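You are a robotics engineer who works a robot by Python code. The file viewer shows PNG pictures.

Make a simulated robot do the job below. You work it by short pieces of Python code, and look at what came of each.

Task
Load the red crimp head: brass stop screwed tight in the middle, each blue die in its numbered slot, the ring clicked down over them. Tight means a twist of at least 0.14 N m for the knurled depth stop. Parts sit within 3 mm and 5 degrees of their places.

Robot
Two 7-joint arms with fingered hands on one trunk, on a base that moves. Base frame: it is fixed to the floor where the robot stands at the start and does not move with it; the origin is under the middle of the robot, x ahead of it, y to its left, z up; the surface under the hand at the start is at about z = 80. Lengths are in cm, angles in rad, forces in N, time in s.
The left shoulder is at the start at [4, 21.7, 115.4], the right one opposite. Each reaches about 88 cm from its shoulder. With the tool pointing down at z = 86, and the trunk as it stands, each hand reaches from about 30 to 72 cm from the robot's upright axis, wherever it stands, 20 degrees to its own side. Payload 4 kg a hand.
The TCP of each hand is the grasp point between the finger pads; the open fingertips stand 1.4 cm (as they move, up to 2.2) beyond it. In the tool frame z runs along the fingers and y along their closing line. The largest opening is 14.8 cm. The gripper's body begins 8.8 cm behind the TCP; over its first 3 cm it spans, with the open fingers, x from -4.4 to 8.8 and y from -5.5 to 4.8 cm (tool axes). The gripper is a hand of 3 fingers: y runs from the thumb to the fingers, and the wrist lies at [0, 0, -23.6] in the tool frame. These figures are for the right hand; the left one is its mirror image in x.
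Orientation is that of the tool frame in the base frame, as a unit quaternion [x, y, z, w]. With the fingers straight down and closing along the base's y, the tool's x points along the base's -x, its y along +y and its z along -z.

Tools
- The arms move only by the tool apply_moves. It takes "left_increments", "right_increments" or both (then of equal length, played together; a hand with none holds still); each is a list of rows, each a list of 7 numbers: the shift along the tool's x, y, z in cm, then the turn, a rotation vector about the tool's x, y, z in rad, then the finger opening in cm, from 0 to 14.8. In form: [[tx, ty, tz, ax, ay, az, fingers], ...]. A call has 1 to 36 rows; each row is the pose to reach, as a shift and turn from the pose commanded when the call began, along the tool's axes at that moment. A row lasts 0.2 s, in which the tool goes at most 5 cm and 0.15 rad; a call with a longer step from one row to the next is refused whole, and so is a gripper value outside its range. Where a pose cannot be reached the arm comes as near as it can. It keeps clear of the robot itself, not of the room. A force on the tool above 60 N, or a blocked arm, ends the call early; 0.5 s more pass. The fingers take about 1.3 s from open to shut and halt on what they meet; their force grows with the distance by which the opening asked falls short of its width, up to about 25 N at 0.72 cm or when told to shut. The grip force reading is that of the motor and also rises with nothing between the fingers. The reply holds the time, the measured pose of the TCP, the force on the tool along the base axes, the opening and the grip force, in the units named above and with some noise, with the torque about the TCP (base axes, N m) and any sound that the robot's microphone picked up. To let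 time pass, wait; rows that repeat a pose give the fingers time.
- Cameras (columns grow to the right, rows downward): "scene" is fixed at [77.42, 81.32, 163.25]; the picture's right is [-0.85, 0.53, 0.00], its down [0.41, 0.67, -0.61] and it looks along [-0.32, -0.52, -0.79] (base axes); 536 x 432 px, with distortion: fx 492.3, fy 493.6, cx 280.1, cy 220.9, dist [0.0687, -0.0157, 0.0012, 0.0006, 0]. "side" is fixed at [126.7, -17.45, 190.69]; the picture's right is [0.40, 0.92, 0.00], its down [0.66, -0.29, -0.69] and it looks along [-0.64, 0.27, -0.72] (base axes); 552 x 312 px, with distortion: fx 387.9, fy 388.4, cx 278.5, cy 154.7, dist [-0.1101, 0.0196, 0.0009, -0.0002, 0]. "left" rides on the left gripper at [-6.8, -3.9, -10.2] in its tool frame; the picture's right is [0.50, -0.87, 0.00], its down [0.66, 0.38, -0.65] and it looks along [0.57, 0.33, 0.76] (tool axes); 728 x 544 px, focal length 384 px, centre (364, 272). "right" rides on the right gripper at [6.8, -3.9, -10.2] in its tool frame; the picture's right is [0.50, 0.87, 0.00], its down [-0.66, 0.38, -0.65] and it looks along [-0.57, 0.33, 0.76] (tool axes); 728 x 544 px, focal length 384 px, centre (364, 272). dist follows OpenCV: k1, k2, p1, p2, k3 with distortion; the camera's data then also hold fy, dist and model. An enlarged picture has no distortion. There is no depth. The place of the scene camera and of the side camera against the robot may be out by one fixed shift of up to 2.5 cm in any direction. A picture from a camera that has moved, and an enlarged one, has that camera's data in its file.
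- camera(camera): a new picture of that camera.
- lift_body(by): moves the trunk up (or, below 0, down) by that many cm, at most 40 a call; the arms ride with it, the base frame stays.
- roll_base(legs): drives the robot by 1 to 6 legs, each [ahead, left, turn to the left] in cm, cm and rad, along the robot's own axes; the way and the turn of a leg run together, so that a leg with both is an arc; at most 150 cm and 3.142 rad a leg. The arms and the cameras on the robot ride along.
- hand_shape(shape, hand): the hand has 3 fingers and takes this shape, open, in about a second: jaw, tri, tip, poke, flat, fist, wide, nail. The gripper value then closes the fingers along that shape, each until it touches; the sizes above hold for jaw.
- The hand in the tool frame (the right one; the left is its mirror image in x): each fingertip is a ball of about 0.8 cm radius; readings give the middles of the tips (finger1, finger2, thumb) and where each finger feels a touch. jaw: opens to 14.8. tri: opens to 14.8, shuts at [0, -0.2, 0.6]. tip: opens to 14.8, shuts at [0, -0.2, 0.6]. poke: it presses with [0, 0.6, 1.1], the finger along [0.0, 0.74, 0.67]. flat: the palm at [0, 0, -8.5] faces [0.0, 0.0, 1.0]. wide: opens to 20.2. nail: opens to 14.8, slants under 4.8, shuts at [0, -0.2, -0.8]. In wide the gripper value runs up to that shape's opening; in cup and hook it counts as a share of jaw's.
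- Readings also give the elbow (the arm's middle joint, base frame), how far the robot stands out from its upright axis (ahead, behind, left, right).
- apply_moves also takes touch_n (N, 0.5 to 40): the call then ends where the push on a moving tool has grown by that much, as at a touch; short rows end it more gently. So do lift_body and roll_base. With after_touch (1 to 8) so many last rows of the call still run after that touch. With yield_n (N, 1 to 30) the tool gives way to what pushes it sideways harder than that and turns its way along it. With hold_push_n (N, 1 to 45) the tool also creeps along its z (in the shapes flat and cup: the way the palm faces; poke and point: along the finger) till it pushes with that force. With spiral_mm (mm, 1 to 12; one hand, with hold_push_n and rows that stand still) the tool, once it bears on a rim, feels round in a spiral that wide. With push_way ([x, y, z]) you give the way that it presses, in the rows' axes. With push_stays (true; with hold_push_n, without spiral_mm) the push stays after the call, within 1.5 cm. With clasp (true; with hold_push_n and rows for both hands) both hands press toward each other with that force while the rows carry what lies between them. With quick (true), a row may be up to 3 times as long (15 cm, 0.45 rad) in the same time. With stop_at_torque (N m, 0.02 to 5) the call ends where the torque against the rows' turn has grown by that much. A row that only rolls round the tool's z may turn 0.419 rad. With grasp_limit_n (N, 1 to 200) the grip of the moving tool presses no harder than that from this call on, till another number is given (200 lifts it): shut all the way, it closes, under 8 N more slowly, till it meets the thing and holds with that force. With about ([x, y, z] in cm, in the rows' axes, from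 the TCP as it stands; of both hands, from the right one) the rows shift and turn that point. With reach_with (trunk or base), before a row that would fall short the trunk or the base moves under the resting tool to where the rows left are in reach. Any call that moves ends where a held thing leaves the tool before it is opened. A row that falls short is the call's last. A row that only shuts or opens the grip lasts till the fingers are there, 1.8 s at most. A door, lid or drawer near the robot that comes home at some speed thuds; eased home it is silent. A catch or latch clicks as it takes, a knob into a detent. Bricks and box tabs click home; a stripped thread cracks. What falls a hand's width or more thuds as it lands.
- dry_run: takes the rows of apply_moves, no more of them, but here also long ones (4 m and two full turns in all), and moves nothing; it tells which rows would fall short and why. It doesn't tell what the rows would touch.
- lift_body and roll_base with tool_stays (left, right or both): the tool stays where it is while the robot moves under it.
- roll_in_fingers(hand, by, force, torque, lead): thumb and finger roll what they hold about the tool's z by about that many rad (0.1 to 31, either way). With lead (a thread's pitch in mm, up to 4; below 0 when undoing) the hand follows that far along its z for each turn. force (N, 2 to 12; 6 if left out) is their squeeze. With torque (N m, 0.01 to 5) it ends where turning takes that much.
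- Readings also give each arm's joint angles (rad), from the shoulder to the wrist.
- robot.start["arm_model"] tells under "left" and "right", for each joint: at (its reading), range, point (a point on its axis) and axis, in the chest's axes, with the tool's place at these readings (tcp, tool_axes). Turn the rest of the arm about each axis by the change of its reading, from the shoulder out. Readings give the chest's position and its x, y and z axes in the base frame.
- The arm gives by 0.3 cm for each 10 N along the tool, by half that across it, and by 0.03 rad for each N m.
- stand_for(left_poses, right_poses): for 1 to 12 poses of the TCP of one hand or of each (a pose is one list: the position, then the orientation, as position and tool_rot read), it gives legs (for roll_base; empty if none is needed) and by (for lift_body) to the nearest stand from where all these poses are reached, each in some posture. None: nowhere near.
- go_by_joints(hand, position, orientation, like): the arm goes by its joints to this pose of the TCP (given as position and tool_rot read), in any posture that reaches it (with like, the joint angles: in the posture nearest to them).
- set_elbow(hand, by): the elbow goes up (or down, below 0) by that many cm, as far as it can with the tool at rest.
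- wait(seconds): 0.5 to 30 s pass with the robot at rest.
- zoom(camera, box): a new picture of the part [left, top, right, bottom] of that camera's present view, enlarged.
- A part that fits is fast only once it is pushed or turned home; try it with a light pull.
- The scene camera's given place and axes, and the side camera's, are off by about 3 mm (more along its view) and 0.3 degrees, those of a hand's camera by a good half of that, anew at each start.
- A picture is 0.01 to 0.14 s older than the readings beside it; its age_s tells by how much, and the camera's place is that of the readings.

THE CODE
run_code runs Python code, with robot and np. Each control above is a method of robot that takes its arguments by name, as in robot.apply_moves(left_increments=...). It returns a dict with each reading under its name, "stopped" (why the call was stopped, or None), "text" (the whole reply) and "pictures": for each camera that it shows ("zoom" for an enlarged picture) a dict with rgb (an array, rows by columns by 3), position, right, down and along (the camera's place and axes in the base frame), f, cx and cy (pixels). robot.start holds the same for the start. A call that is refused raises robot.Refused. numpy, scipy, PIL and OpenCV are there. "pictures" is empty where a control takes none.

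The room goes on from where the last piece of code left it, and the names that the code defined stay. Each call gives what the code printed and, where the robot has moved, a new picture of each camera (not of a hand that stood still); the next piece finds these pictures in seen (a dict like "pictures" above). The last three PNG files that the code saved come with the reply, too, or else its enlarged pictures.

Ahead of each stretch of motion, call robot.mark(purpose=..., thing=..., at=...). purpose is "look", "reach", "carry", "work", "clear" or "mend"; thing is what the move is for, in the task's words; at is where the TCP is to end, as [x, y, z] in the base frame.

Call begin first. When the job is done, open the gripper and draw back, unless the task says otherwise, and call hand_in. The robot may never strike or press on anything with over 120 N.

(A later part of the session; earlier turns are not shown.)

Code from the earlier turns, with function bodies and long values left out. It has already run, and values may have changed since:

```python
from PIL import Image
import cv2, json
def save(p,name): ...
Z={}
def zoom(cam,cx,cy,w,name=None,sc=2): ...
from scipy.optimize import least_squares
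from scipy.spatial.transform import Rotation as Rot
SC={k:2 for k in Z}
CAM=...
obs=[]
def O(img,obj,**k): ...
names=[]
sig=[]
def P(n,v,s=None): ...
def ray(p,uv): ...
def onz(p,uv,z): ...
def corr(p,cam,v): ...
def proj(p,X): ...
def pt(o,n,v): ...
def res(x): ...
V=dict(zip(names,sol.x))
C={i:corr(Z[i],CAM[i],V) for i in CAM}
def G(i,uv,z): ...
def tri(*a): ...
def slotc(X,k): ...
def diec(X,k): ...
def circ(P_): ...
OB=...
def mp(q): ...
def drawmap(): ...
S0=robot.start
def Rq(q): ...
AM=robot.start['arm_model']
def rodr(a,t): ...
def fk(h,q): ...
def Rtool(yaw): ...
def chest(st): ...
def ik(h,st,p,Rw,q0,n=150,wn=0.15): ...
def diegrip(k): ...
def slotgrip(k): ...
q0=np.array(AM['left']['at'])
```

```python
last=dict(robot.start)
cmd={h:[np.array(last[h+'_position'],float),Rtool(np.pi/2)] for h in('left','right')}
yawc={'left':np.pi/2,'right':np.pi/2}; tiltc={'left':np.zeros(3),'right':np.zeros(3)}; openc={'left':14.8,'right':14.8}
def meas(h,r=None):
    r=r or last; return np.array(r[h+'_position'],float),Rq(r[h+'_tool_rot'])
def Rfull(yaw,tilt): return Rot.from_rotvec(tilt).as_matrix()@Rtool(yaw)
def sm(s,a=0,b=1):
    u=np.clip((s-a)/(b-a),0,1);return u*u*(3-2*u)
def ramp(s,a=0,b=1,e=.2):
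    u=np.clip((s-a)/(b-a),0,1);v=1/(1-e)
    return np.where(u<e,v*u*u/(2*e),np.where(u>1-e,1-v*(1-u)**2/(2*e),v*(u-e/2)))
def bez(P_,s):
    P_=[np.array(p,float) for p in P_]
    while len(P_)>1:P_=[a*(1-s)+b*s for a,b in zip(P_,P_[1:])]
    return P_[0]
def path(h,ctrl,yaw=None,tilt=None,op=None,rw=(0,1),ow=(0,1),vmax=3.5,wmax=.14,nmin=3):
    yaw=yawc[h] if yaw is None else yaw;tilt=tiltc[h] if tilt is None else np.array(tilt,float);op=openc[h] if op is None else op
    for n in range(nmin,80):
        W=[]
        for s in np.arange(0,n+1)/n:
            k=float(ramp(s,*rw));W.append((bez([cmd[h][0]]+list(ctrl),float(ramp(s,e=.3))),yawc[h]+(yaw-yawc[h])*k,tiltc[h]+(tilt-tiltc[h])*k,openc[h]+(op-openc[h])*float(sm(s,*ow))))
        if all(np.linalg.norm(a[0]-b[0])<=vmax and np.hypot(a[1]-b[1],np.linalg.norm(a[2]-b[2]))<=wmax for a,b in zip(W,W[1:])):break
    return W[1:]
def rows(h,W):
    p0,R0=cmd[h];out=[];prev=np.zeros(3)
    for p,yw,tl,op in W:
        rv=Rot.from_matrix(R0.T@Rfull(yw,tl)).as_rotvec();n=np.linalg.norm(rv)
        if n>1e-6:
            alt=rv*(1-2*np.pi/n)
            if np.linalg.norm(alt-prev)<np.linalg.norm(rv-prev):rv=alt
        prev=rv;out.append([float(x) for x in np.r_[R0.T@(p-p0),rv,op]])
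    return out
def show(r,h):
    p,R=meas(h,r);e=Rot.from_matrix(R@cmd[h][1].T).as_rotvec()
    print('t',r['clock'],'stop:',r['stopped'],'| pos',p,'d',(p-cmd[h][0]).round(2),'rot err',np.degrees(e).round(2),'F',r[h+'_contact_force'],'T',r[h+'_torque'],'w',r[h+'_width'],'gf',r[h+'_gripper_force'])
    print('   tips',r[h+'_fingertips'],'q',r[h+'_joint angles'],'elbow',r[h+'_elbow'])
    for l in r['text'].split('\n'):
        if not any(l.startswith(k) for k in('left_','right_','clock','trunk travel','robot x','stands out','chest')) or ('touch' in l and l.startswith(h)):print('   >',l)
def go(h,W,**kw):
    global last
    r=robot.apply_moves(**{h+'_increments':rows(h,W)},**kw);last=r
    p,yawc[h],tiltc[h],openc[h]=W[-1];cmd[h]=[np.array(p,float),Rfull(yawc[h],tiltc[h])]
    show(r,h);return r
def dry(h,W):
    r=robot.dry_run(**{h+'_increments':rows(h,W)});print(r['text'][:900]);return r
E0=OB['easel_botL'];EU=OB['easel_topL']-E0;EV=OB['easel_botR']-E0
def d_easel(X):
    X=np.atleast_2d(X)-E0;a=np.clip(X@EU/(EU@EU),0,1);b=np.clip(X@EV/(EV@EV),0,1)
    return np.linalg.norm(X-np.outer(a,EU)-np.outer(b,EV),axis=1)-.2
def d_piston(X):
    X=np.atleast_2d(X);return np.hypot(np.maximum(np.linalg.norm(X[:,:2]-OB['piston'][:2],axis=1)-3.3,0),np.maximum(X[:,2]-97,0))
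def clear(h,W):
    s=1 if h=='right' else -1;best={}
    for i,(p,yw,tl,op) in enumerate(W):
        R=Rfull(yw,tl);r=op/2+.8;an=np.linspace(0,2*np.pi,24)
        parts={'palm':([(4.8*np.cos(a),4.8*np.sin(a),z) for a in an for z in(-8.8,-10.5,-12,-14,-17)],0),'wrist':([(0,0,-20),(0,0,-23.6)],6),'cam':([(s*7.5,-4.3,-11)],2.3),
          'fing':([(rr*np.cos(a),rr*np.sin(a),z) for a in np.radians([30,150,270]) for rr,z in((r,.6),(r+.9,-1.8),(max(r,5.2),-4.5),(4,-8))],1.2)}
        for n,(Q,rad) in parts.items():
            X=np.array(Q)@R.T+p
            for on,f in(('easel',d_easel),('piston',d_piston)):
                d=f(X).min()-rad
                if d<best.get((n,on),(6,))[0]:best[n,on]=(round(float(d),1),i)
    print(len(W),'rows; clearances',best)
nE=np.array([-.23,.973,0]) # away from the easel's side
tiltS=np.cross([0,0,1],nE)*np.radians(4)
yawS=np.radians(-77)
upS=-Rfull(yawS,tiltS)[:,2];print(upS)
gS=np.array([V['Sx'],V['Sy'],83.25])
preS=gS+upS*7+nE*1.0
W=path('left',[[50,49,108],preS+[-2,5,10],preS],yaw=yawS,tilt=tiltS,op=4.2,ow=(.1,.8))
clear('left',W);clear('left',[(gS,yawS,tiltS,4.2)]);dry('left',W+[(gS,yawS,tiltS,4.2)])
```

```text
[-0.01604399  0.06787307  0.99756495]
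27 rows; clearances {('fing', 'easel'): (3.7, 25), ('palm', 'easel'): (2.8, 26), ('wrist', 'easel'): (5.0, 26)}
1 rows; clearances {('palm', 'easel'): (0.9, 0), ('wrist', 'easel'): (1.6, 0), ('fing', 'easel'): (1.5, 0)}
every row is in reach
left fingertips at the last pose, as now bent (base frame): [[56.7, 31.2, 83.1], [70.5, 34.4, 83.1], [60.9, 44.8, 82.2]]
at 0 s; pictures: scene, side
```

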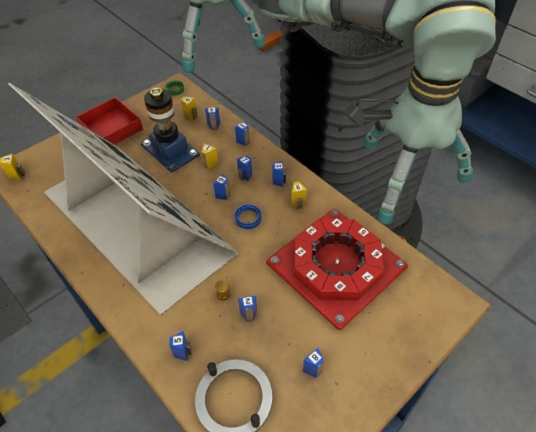

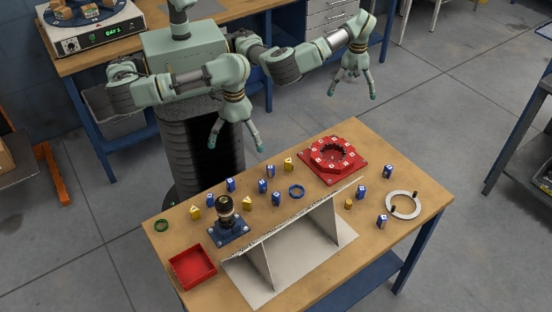

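```python
robot.mark(purpose='reach',thing='brass stop',at=[float(x) for x in gS])
last=robot.hand_shape(shape='tip',hand='left');show(last,'left')
r=go('left',W)
print(r['text'])
```

```text
t 0.9 stop: None | pos [ 36.41  49.64 109.92] d [0.12 0.05 0.07] rot err [0.   0.23 0.  ] F [-0.3, -0.1, 0.3] T [0.05, -0.01, 0.01] w 14.81 gf 0.2
   tips [[-7.12, 4.1, 0.61], [7.08, 4.07, 0.56], [0.03, -8.16, 0.62]] q [1.876, -0.058, 1.311, 1.765, 0.428, 2.215, 2.143] elbow [38.94, 22.26, 127.43]
t 7.5 stop: None | pos [62.33 38.25 90.27] d [-0.14 -0.13  0.04] rot err [-0.04  0.01 -0.02] F [-0.1, -0.1, 0.0] T [-0.01, 0.01, 0.03] w 4.3 gf 0.1
   tips [[-2.44, 1.37, 0.62], [2.48, 1.44, 0.59], [0.0, -2.93, 0.57]] q [1.719, -0.061, 1.993, 0.939, 0.77, 1.639, 0.492] elbow [40.16, 22.0, 119.71]
   > left joints allow a turn about the tool's z of: [3.665, -2.618]
clock: 7.5
left_position: [62.33, 38.25, 90.27]
left_tool_rot: [0.993, 0.113, 0.004, 0.035]
left_contact_force: [-0.1, -0.1, 0.0]
left_torque: [-0.01, 0.01, 0.03]
left_width: 4.3
left_gripper_force: 0.1
left_shape: tip
left_fingertips: [[-2.44, 1.37, 0.62], [2.48, 1.44, 0.59], [0.0, -2.93, 0.57]]
left_joint angles: [1.719, -0.061, 1.993, 0.939, 0.77, 1.639, 0.492]
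left_elbow: [40.16, 22.0, 119.71]
right_position: [44.94, 5.33, 110.29]
right_tool_rot: [0.002, 1.0, -0.001, -0.002]
right_contact_force: [-0.7, 0.6, 1.4]
right_torque: [-0.03, 0.01, 0.0]
right_width: 14.79
right_gripper_force: 0.0
right_shape: jaw
right_fingertips: [[7.11, 4.09, 0.58], [-7.19, 4.1, 0.64], [0.01, -8.2, 0.62]]
right_joint angles: [1.965, 0.082, -1.51, 1.478, -1.897, 2.089, 2.295]
right_elbow: [37.7, -21.74, 129.73]
left joints allow a turn about the tool's z of: [3.665, -2.618]
trunk travel left (down, up): [-32.5, 18.1]
robot x, y, heading: [-0.05, 0.1, 0.001]
stands out: [69.1, 27.6, 45.6, 28.2]
chest position: [0.73, 0.2, 115.42]
chest axes: [[1.0, 0.0, -0.0052], [0.0, 1.0, -0.0009], [0.0052, 0.0009, 1.0]]
at 8 s; pictures: scene, left, side
```

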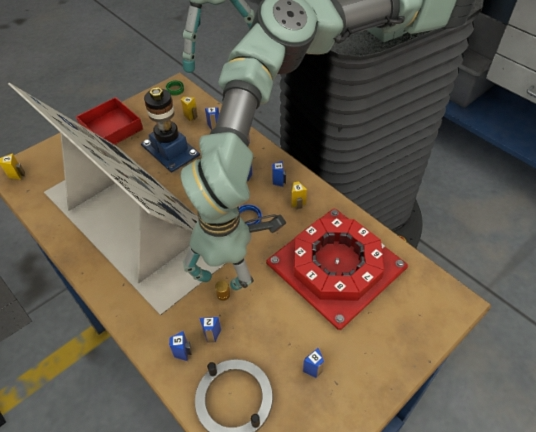

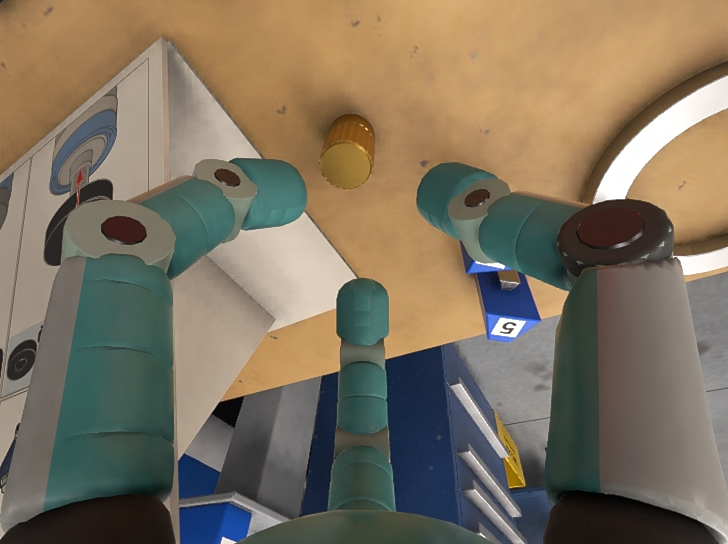

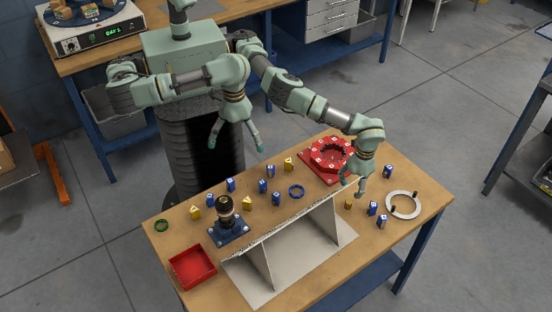

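```python
def ZZ(cam,cx,cy,w,name,sc=2):
    zoom(cam,cx,cy,w,name,sc);CAM[name]=cam;SC[name]=sc;C[name]=corr(Z[name],cam,V);return C[name]
ZZ('scene',205,318,100,'g1');ZZ('side',368,208,92,'g2')
a=np.asarray(robot.start['pictures']['scene']['rgb']).astype(int);b=np.asarray(seen['scene']['rgb']).astype(int)
d=np.clip(np.abs(a-b).max(2)*3,0,255).astype(np.uint8);Image.fromarray(d).resize((1072,864)).save('diff.png')
```

```text
at 8 s; pictures: g1.png, g2.png, diff.png
```

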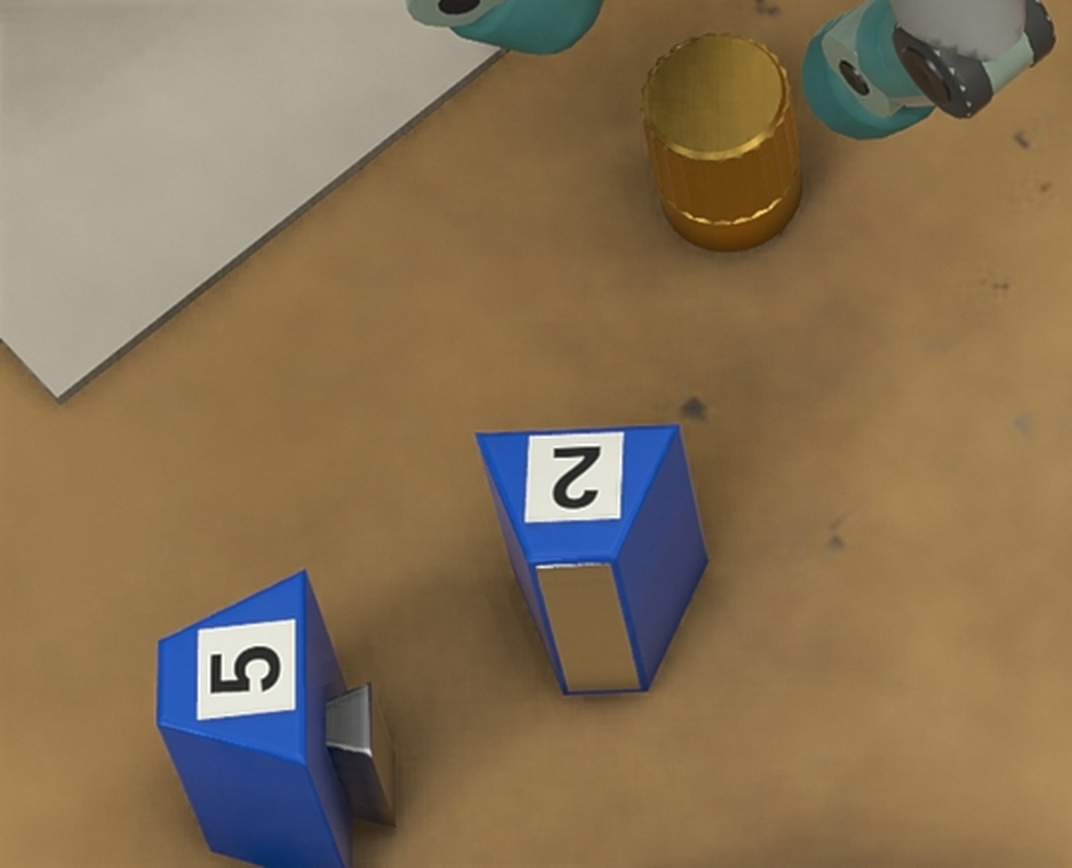

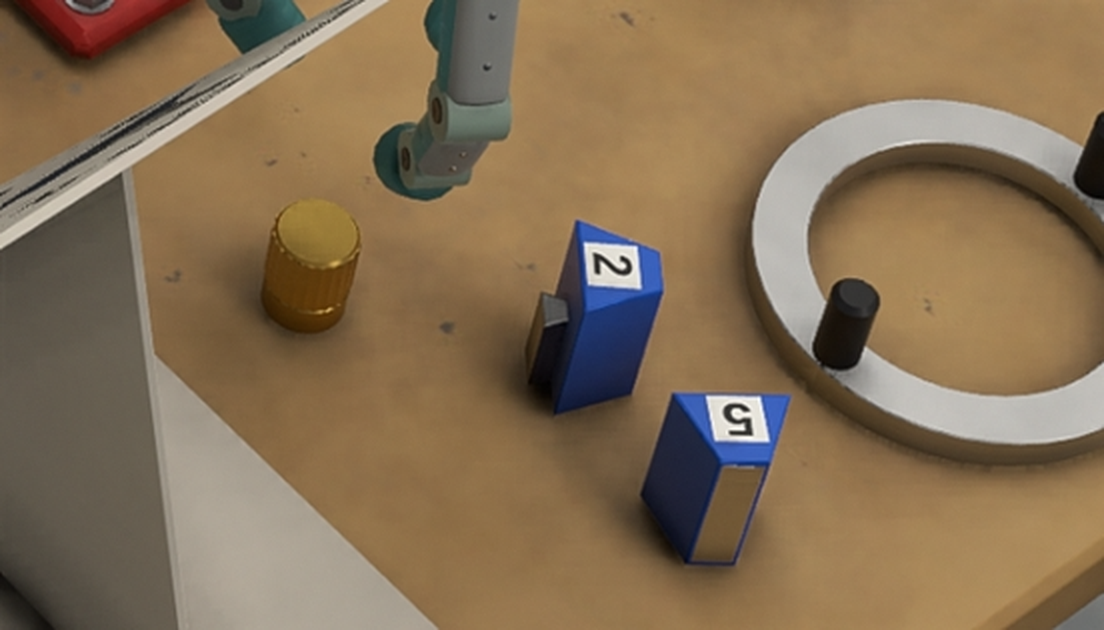

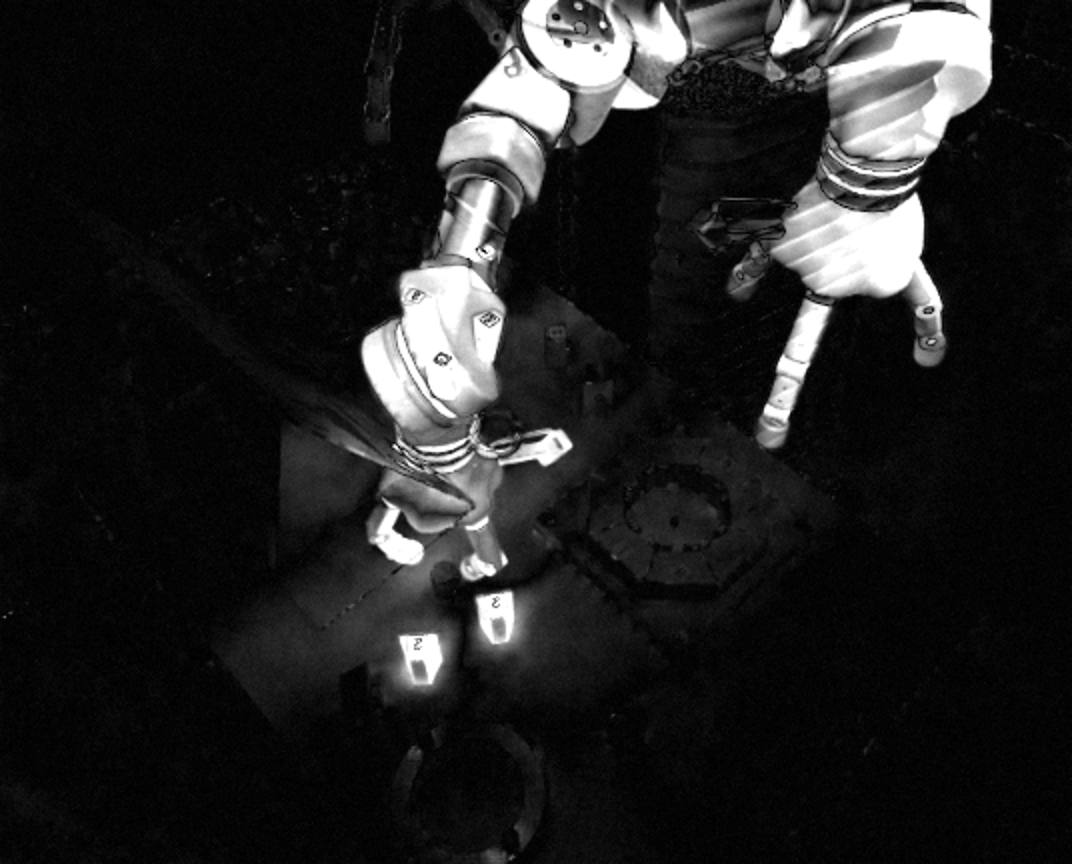

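```python
ZZ('left',345,165,130,'a1',1.5);ZZ('left',500,300,130,'a2',1.5);ZZ('left',200,160,330,'a3',1.5)
```

```text
at 8 s; pictures: a1.png, a2.png, a3.png
```

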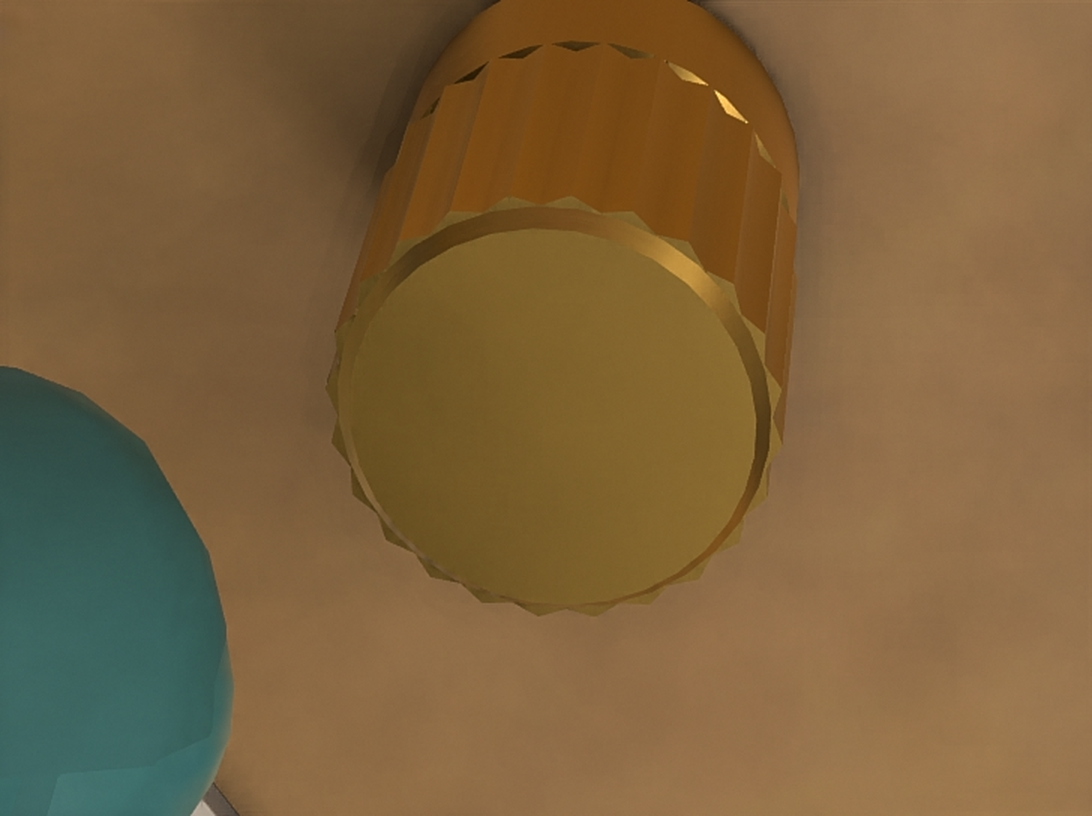

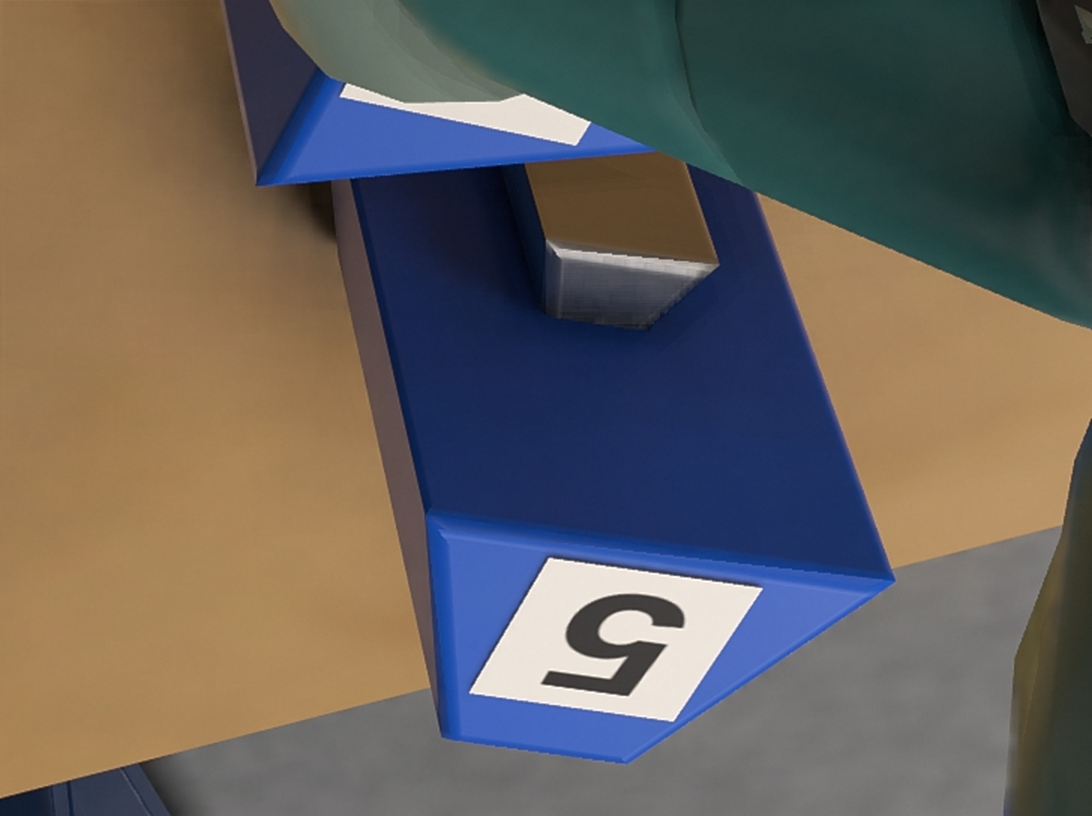

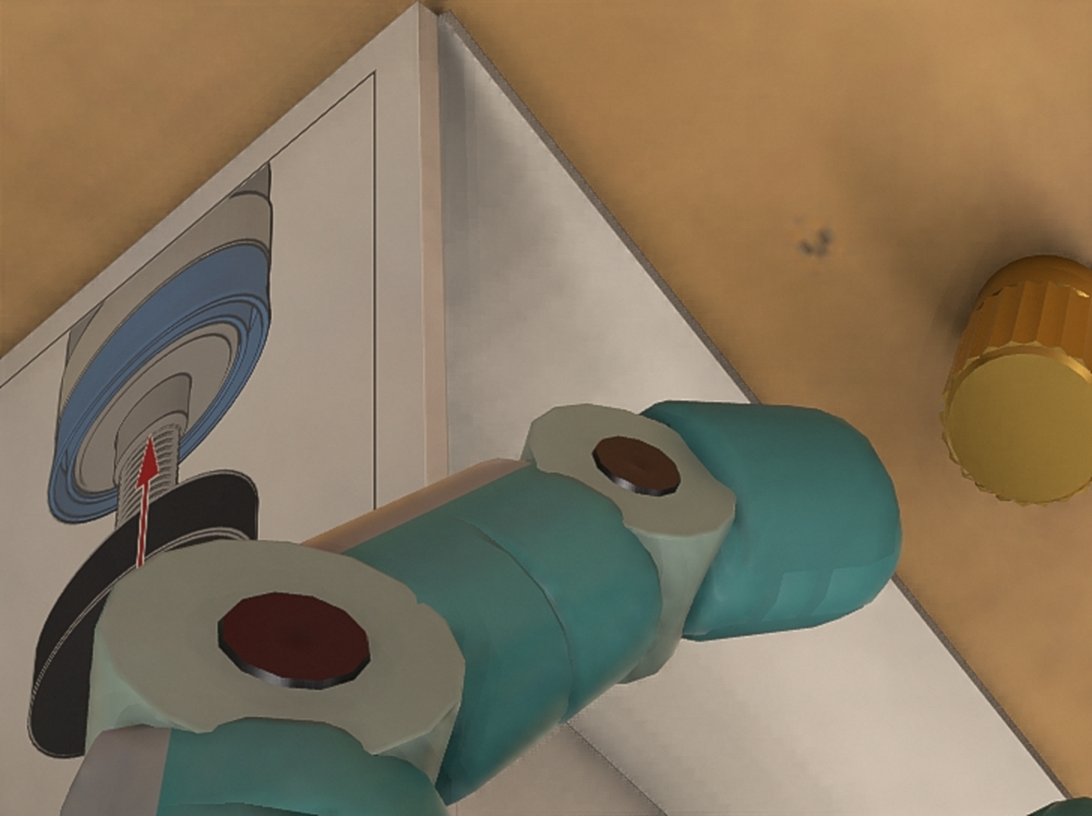

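```python
def camR(p):
    M=np.stack([p['right'],p['down'],p['along']],1);u,_,w=np.linalg.svd(M);return u@w
def avgpose(cam,n=12):
    ps=[robot.camera(camera=cam)['pictures'][cam] for _ in range(n)]
    P_=np.array([p['position'] for p in ps]);Rs=Rot.from_matrix([camR(p) for p in ps]);m=Rs.mean()
    return P_.mean(0),m.as_matrix(),P_.std(0),np.degrees((Rs*m.inv()).as_rotvec().std(0)),ps
pm,Rm,s1,s2,ps=avgpose('left');print(pm,s1,s2)
print(robot.camera(camera='left').keys())
for n in('a1','a2','a3'):print(Z[n]['position'])
```

```text
[ 54.67  41.27 100.33] [7.10542736e-15 7.10542736e-15 0.00000000e+00] [0. 0. 0.]
dict_keys(['stopped', 'text', 'taken', 'pictures'])
[ 54.67  41.27 100.33]
[ 54.67  41.27 100.33]
[ 54.67  41.27 100.33]
at 8 s; pictures: none, as the robot has not moved
```

```python
obs=[(i,(12 if o==2 else o),n,uv) for i,o,n,uv in obs]   # 12: die 2 at its first place
O('g1',2,BR=(476,434),BL=(680,425),FL=(614,558),FR=(530,560),FRb=(564,695),FLb=(648,692),BLb=(708,561))
O('g2',2,BL=(577,219),FL=(660,251),FR=(662,291),BR=(587,311),BRb=(555,414),FRb=(632,394))
O('a1','S',top=(554,419)); O('a2',5,BR=(425,514),BL=(894,581),FL=(628,764),FR=(441,738)); O('a2',2,BR=(256,185))
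for a in 'xyt':V[a+'12']=V[a+'2']
V['x2']=67.5;V['y2']=42.5
PRI={n:s for n,s in zip(names,sig) if s}
def vkey(p,cam): return cam+'@'+','.join(f'{x:.2f}' for x in p['position'])
def corr(p,cam,v):
    q=dict(p); dp=np.array([v[cam+'p'+a] for a in 'xyz']); rv=np.array([v[cam+'r'+a] for a in 'xyz']);M=camR(p)
    if cam in('scene','side'): dp=dp+np.array([v['sh'+a] for a in 'xyz'])
    else:
        k=vkey(p,cam);dp=M@dp+[v.get(k+'p'+a,0) for a in 'xyz'];rv=M@rv+[v.get(k+'r'+a,0) for a in 'xyz']
    M=Rot.from_rotvec(rv).as_matrix()@M
    q['position']=np.array(p['position'])+dp;q['right'],q['down'],q['along']=M.T
    return q
def bundle(verbose=True):
    global V,C
    used=sorted({o[0] for o in obs})
    for i in used:
        if CAM[i] in('left','right'):
            k=vkey(Z[i],CAM[i])
            for a in 'xyz':
                for t,s in(('p',.05),('r',.002)):V.setdefault(k+t+a,0);PRI[k+t+a]=s
    nm=list(V);pi=[nm.index(n) for n in PRI];ps=np.array(list(PRI.values()))
    def sg(i):return max(.8,Z[i]['f']/1500) if CAM[i] in('left','right') else .8
    def res(x):
        v=dict(zip(nm,x)); C_={i:corr(Z[i],CAM[i],v) for i in used}
        return np.concatenate([(proj(C_[i],pt(o,n,v))-uv)/sg(i) for i,o,n,uv in obs]+[x[pi]/ps])
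    s=least_squares(res,np.array([V[n] for n in nm],float),loss='soft_l1',x_scale='jac',max_nfev=40)
    V=dict(zip(nm,s.x));sd=dict(zip(nm,np.sqrt(np.diag(np.linalg.pinv(s.jac.T@s.jac)))))
    C={i:corr(Z[i],CAM[i],V) for i in CAM}
    rr=res(s.x)[:2*len(obs)].reshape(-1,2)
    if verbose:
        print(' | '.join(f'{n} {V[n]:.3f}~{sd[n]:.2f}' for n in nm if '@' not in n));print('rms',np.sqrt((rr**2).mean()))
        for q,e in zip(obs,rr):
            if np.abs(e).max()>2.5:print(q[:3],e.round(1))
bundle()
# knuckles of finger1 in the tool frame
p,R=meas('left');u=np.array([-.866,.5,0]);nn=np.array([-.5,-.866,0])
for nme,uv in(('mid',(294,636)),('dist',(636,464)),('midout',(92,620)),('distout',(530,430))):
    o,d=ray(C['a3'],np.array(uv)/1.5);o=R.T@(o-p);d=R.T@d;X=o+d*(0.95-o@nn)/(d@nn);print(nme,(X@u).round(2),X[2].round(2))
print('easel corner',G('a3',(420,2),V['z0']+.3),G('a3',(447,12),V['z0']+.1))
```

```text
z0 80.235~0.21 | D 2.270~0.01 | wb 1.622~0.01 | wf 0.682~0.01 | Hh 4.982~0.02 | x1 37.967~0.08 | y1 18.276~0.09 | t1 -0.483~0.01 | x2 67.736~0.09 | y2 42.309~0.07 | t2 1.067~0.01 | x3 39.257~0.11 | y3 1.448~0.14 | t3 1.735~0.01 | x4 42.391~0.12 | y4 -7.076~0.16 | t4 1.146~0.01 | x5 73.176~0.10 | y5 43.728~0.08 | t5 -0.431~0.01 | x6 51.646~0.08 | y6 14.152~0.10 | t6 2.036~0.01 | x7 45.001~0.09 | y7 12.630~0.10 | t7 -2.892~0.01 | x8 56.352~0.08 | y8 56.872~0.08 | t8 1.754~0.01 | hx 40.625~0.07 | hy 42.769~0.06 | hyaw 0.203~0.00 | rl 7.243~0.02 | hz 84.615~0.20 | sz 82.543~0.21 | rb 12.156~0.04 | bz 82.003~0.21 | Sx 62.643~0.08 | Sy 36.968~0.07 | Sz 83.432~0.21 | K1x 71.048~0.10 | K1y 49.598~0.08 | K1z 84.091~0.21 | K2x 69.010~0.11 | K2y 60.441~0.10 | K2z 84.055~0.21 | shx 0.310~0.32 | shy 0.465~0.28 | shz -0.936~0.47 | scenepx 0.133~0.27 | scenepy 0.150~0.30 |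 scenepz 0.293~0.40 | scenerx 0.003~0.00 | scenery 0.000~0.00 | scenerz 0.002~0.00 | sidepx -0.117~0.27 | sidepy -0.126~0.29 | sidepz -0.406~0.42 | siderx 0.002~0.00 | sidery 0.002~0.00 | siderz -0.001~0.00 | leftpx 0.123~0.09 | leftpy -0.004~0.13 | leftpz 0.292~0.15 | leftrx 0.002~0.00 | leftry -0.001~0.00 | leftrz -0.002~0.00 | rightpx 0.079~0.13 | rightpy 0.041~0.13 | rightpz -0.193~0.18 | rightrx 0.003~0.00 | rightry 0.001~0.00 | rightrz -0.002~0.00 | x12 60.237~0.08 | y12 42.292~0.07 | t12 1.199~0.01
rms 0.7081793135074826
('d1', 7, 'BR') [-0.1  2.7]
('d3', 6, 'BR') [-0.3  3.2]
('d4', 4, 'FRb') [ 3.7 -1.4]
('rr1', 'K2', 'top') [3.9 0.3]
mid 5.53 -4.21
dist 4.44 -1.05
midout 6.31 -4.64
distout 5.19 -1.25
easel corner [55.71197957 30.11325587 80.5351548 ] [55.93341251 30.2947881  80.3351548 ]
at 8 s; pictures: none, as the robot has not moved
```

```python
gS=np.array([V['Sx'],V['Sy'],83.40]);off=np.array([-.1,-.1,.03])
robot.mark(purpose='reach',thing='brass stop',at=[float(x) for x in gS])
W=path('left',[gS-off+upS*3,gS-off],vmax=1.3);clear('left',W)
r=go('left',W,touch_n=6)
if not r['stopped']:
    r=go('left',[(cmd['left'][0],yawS,tiltS,0.0)],grasp_limit_n=12);print(r['text'][:700])
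```

```text
9 rows; clearances {('palm', 'easel'): (1.0, 6), ('wrist', 'easel'): (1.8, 8), ('fing', 'easel'): (1.7, 8)}
t 10.9 stop: None | pos [62.5  37.   83.35] d [-0.24 -0.07 -0.02] rot err [-0.04  0.01 -0.02] F [0.2, 0.5, -0.3] T [-0.01, -0.02, -0.01] w 4.3 gf 0.1
   tips [[-2.44, 1.37, 0.62], [2.48, 1.44, 0.59], [0.0, -2.93, 0.57]] q [1.609, -0.066, 2.032, 0.908, 0.869, 1.515, 0.559] elbow [40.54, 22.03, 115.37]
   > left joints allow a turn about the tool's z of: [3.84, -2.618]
t 12.5 stop: None | pos [62.5  37.   83.33] d [-0.24 -0.07 -0.04] rot err [-0.04  0.01 -0.02] F [1.7, -0.1, -0.2] T [0.01, 0.01, 0.03] w 2.31 gf 8.3
   tips [[-1.44, 0.78, 0.55], [1.72, 0.99, 0.6], [-0.04, -1.94, 0.55]] q [1.607, -0.068, 2.03, 0.908, 0.871, 1.513, 0.559] elbow [40.54, 22.03, 115.37]
   > left_touch: [[-1.0, 0.48, 0.53], [1.19, 0.68, 0.6], [0.11, -1.31, 0.65]]
   > left joints allow a turn about the tool's z of: [3.84, -2.618]
clock: 12.5
left_position: [62.5, 37.0, 83.33]
left_tool_rot: [0.993, 0.113, 0.004, 0.035]
left_contact_force: [1.7, -0.1, -0.2]
left_mean force: [0.11, -0.12, 0.14]
left_torque: [0.01, 0.01, 0.03]
left_width: 2.31
left_gripper_force: 8.3
left_shape: tip
left_fingertips: [[-1.44, 0.78, 0.55], [1.72, 0.99, 0.6], [-0.04, -1.94, 0.55]]
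left_touch: [[-1.0, 0.48, 0.53], [1.19, 0.68, 0.6], [0.11, -1.31, 0.65]]
left_joint angles: [1.607, -0.068, 2.03, 0.908, 0.871, 1.513, 0.559]
left_elbow: [40.54, 22.03, 115.37]
right_position: [44.96, 5.35, 110.28]
right_tool_rot: [0.002, 1.0, -0.001, -0.002]
right_contact_force: [0.0, -0.7, 0.2]
right_mean force: [0.07, -0.07, 0.12]
right_torque: [0.0, -0.01, 0.
at 13 s; pictures: scene, left, side
```

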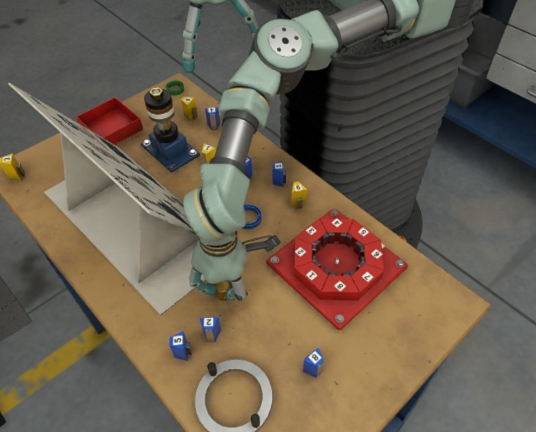

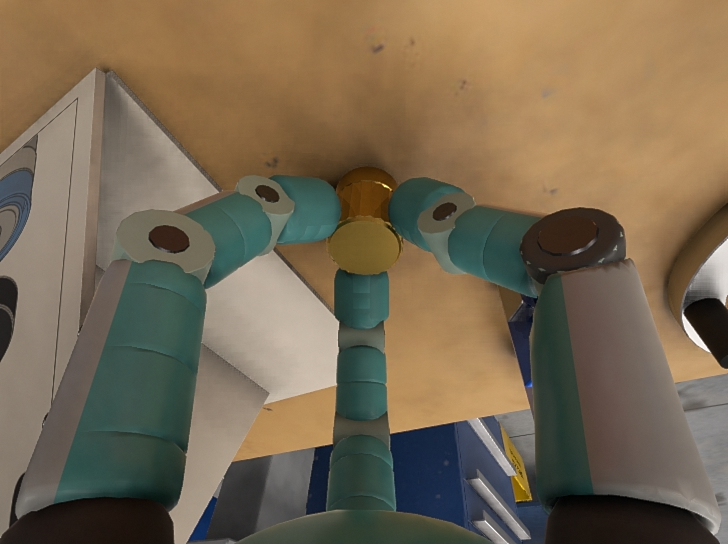

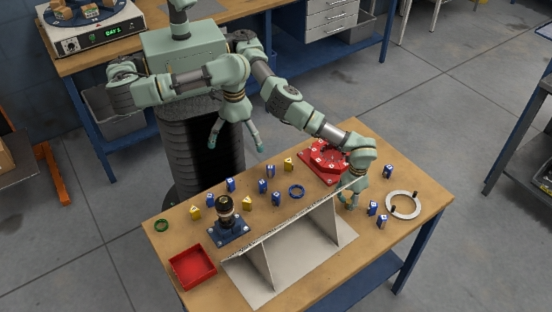

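```python
ZZ('left',364,220,170,'b1',1.5);ZZ('left',420,90,240,'b2',1.5);ZZ('scene',240,275,100,'b3')
```

```text
at 13 s; pictures: b1.png, b2.png, b3.png
```

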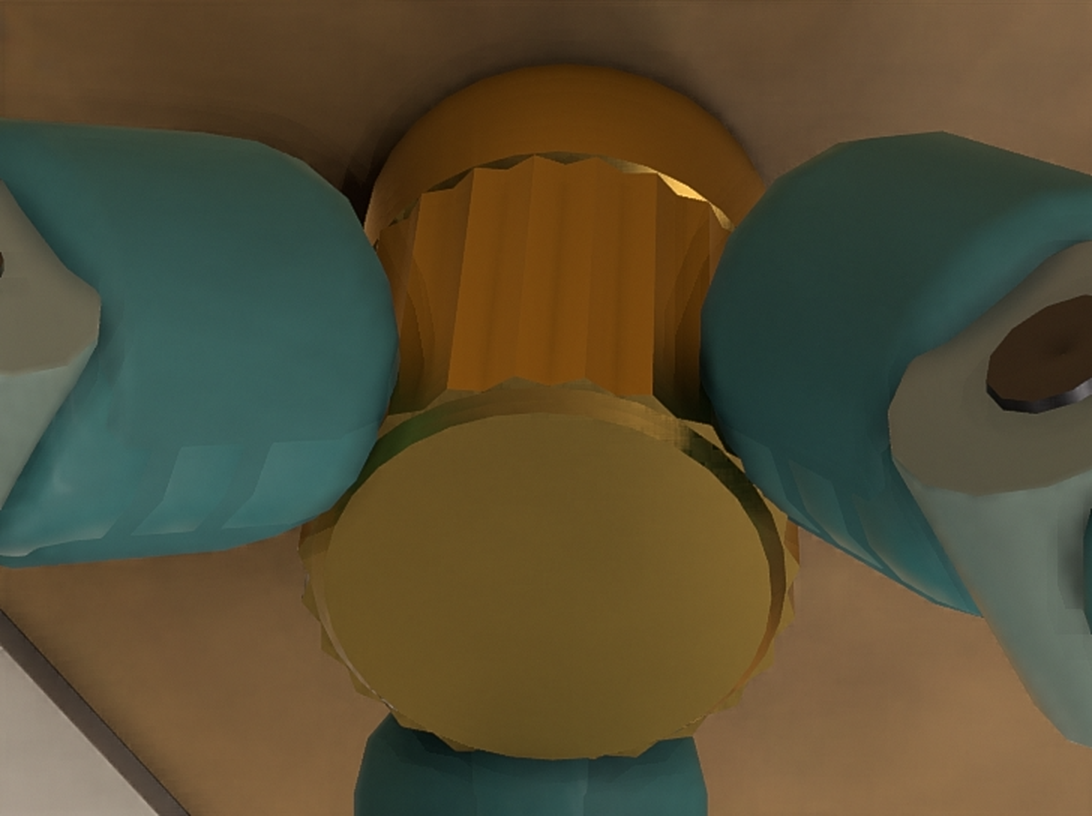

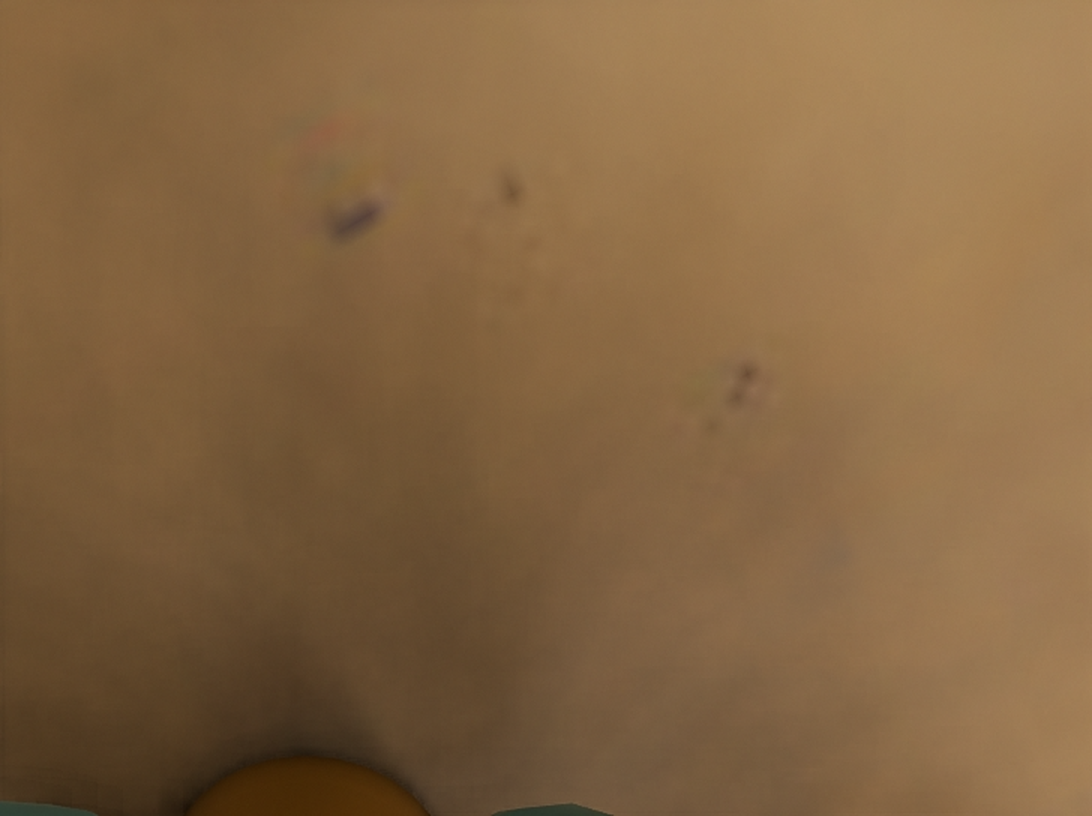

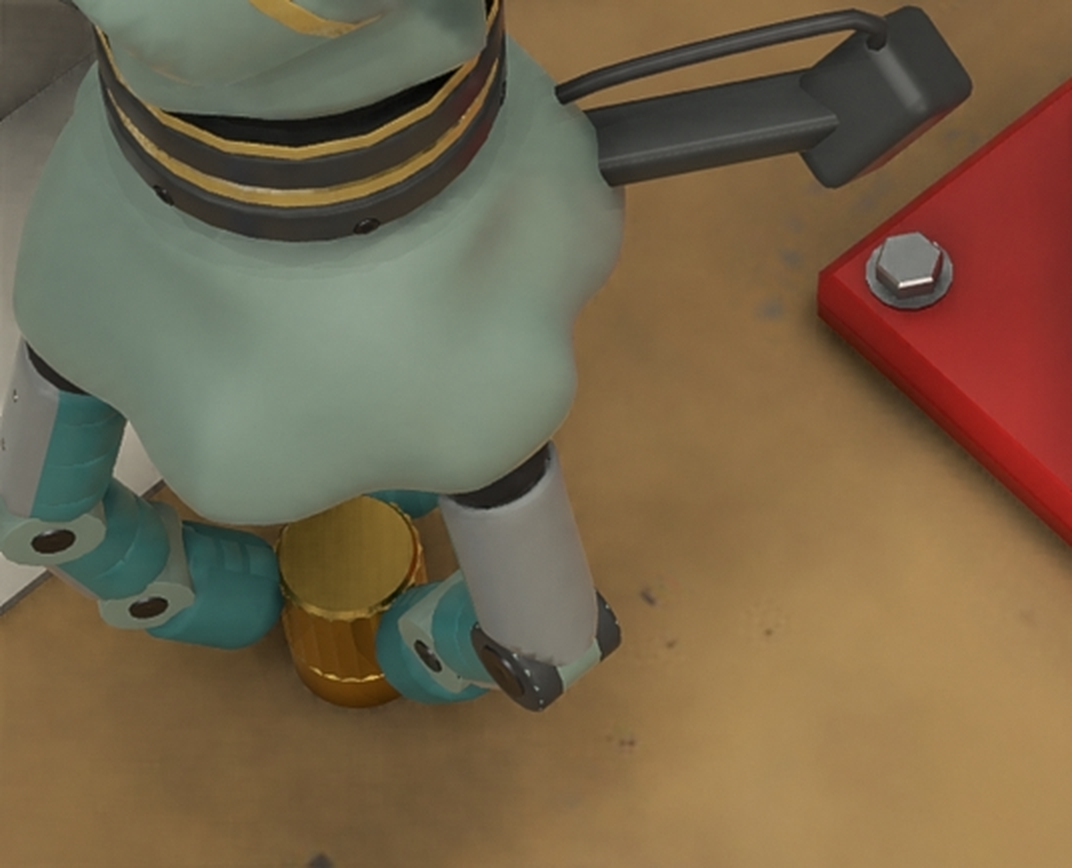

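```python
def circ(P_):
    P_=np.array(P_)[:,:2];A=np.c_[2*P_,np.ones(len(P_))];s=np.linalg.lstsq(A,(P_**2).sum(1),rcond=None)[0];r=np.sqrt(s[2]+s[0]**2+s[1]**2)
    return s[:2].round(3),r.round(3),(np.linalg.norm(P_-s[:2],axis=1)-r).std().round(3)
for z in(83.2,83.43,83.6):
    print(z,circ([G('a1',uv,z) for uv in[(352,400),(756,430),(545,228),(555,604)]]),circ([G('b1',uv,z) for uv in[(327,567),(770,590),(550,412),(545,758)]]),
      circ([G('g1',uv,z) for uv in[(648,98),(784,92),(714,38),(720,150)]]))
print('bottom',[np.linalg.norm(G('b1',uv,V['z0']+.05)[:2]-[V['Sx'],V['Sy']]).round(2) for uv in[(562,64),(420,118),(700,106)]])
print('spots',tri(('b2',(355,220)),('s1',(718,318))),tri(('b2',(743,384)),('s1',(853,358))))
```

```text
83.2 (array([62.782, 36.902]), np.float64(1.164), np.float64(0.004)) (array([62.794, 37.149]), np.float64(1.177), np.float64(0.002)) (array([62.598, 36.813]), np.float64(1.141), np.float64(0.026))
83.43 (array([62.675, 36.962]), np.float64(1.149), np.float64(0.004)) (array([62.617, 37.218]), np.float64(1.15), np.float64(0.002)) (array([62.642, 36.944]), np.float64(1.138), np.float64(0.026))
83.6 (array([62.596, 37.007]), np.float64(1.137), np.float64(0.004)) (array([62.487, 37.269]), np.float64(1.13), np.float64(0.002)) (array([62.675, 37.041]), np.float64(1.135), np.float64(0.026))
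bottom [np.float64(1.46), np.float64(1.3), np.float64(1.53)]
spots [57.78360939 38.8651146  80.24846336] [57.73828542 41.53390752 83.49291741]
at 13 s; pictures: none, as the robot has not moved
```

```python
def overlay(name,curves,out='ov.png',col=(0,255,0)):
    im=np.array(Image.open(name+'.png').convert('RGB'))
    for c in curves:
        uv=proj(C[name],np.array(c))*SC[name]-.5
        cv2.polylines(im,[(uv*16).astype(np.int32)],False,col,1,cv2.LINE_AA,4)
    Image.fromarray(im).save(out)
def ringpts(c,r,n=72,R=np.eye(3)):
    a=np.linspace(0,2*np.pi,n);return np.array(c)+np.c_[r*np.cos(a),r*np.sin(a),0*a]@R.T
st=np.array([62.617,37.218,83.43])
cv=[ringpts(st,1.15),ringpts(st-[0,0,3.1],1.25),ringpts(st-[0,0,2.3],1.25)]
overlay('b1',cv,'ov1.png');overlay('b3',cv,'ov2.png')
```

```text
at 13 s; pictures: ov1.png, ov2.png
```

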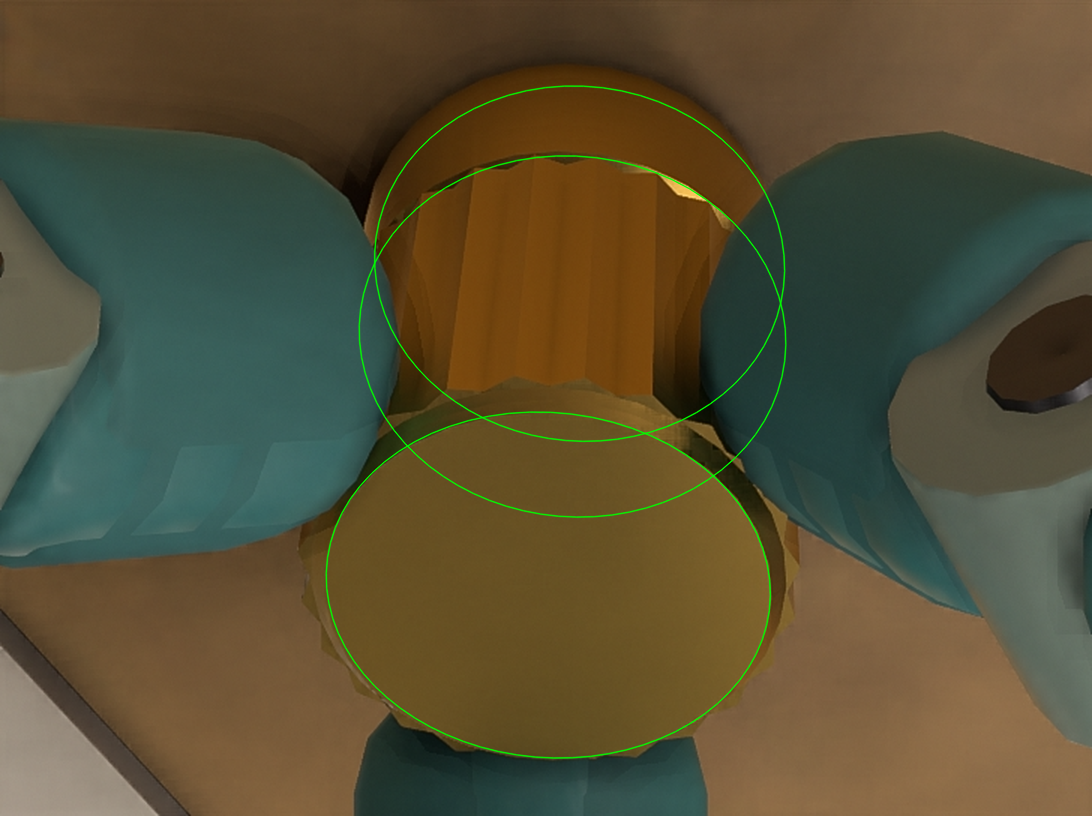

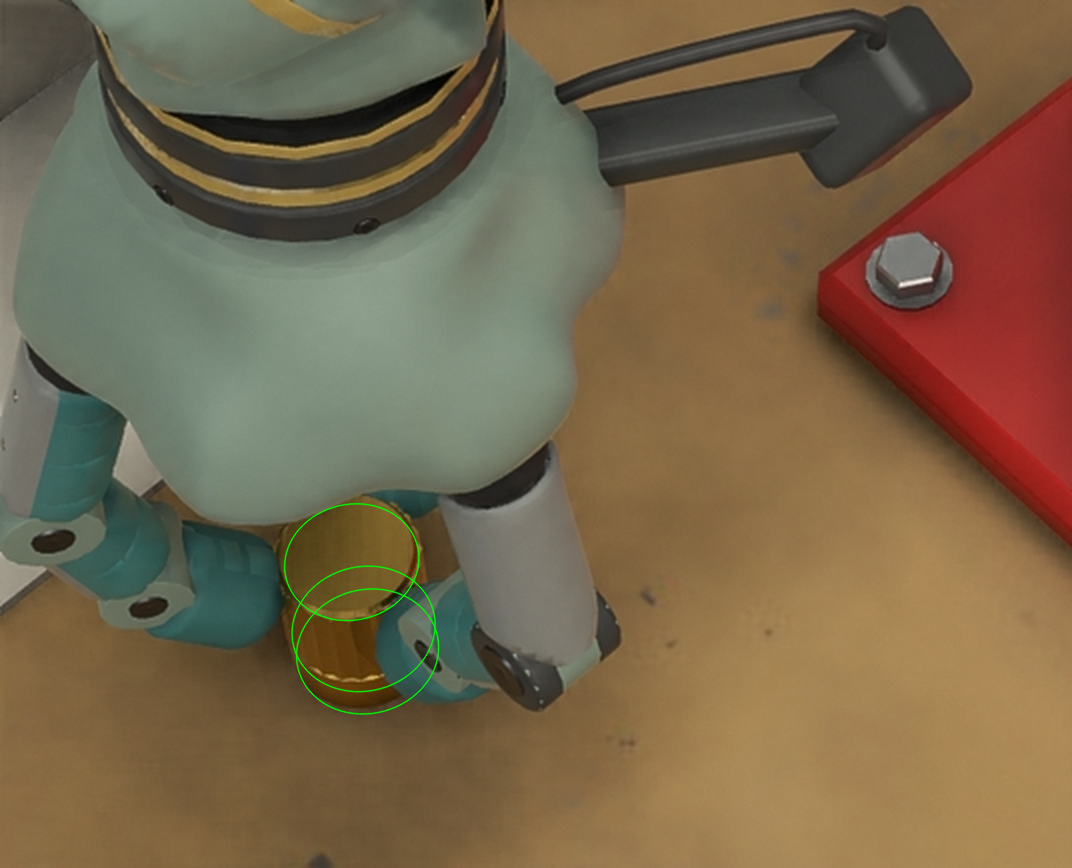

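```python
p,R=meas('left');stT=R.T@(st-p);print('stop top in tool',stT)
tgt=np.array([V['hx'],V['hy'],89.4])-R@stT-off
robot.mark(purpose='carry',thing='brass stop',at=[V['hx'],V['hy'],85.3])
p0=cmd['left'][0]
W=path('left',[p0+upS*7+nE*.8,p0+[-5,4,12],tgt+[2,0,5],tgt],vmax=3);clear('left',W);print(np.array([w[0] for w in W]).round(1))
r=go('left',W)
```

```text
stop top in tool [ 0.16299316 -0.17863539 -0.11285223]
17 rows; clearances {('palm', 'easel'): (1.1, 1), ('wrist', 'easel'): (1.9, 0), ('fing', 'easel'): (1.8, 0)}
[[62.7 37.1 83.6]
 [62.7 37.2 84.3]
 [62.5 37.5 85.4]
 [62.1 37.9 86.8]
 [61.2 38.4 88.5]
 [59.8 39.  90.1]
 [57.9 39.7 91.4]
 [55.6 40.3 92.4]
 [53.  40.9 92.9]
 [50.3 41.5 93.1]
 [47.5 41.9 92.9]
 [44.8 42.3 92.3]
 [42.8 42.5 91.5]
 [41.6 42.6 90.6]
 [41.  42.6 89.9]
 [40.7 42.7 89.4]
 [40.6 42.7 89.3]]
t 17.0 stop: None | pos [40.6  42.54 89.45] d [-0.01 -0.11  0.18] rot err [-0.04  0.01 -0.02] F [0.0, 0.1, -1.4] T [-0.01, 0.02, -0.01] w 2.27 gf 12.3
   tips [[-1.4, 0.81, 0.46], [1.64, 0.84, 0.56], [-0.06, -1.82, 0.53]] q [1.955, -0.11, 2.107, 1.929, 1.004, 1.258, -0.206] elbow [38.54, 19.72, 127.61]
   > left_touch: [[-0.95, 0.5, 0.44], [1.33, 0.55, 0.51], [0.11, -1.32, 0.64]]
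   > left joints allow a turn about the tool's z of: [3.316, -4.014]
at 17 s; pictures: scene, left, side
```

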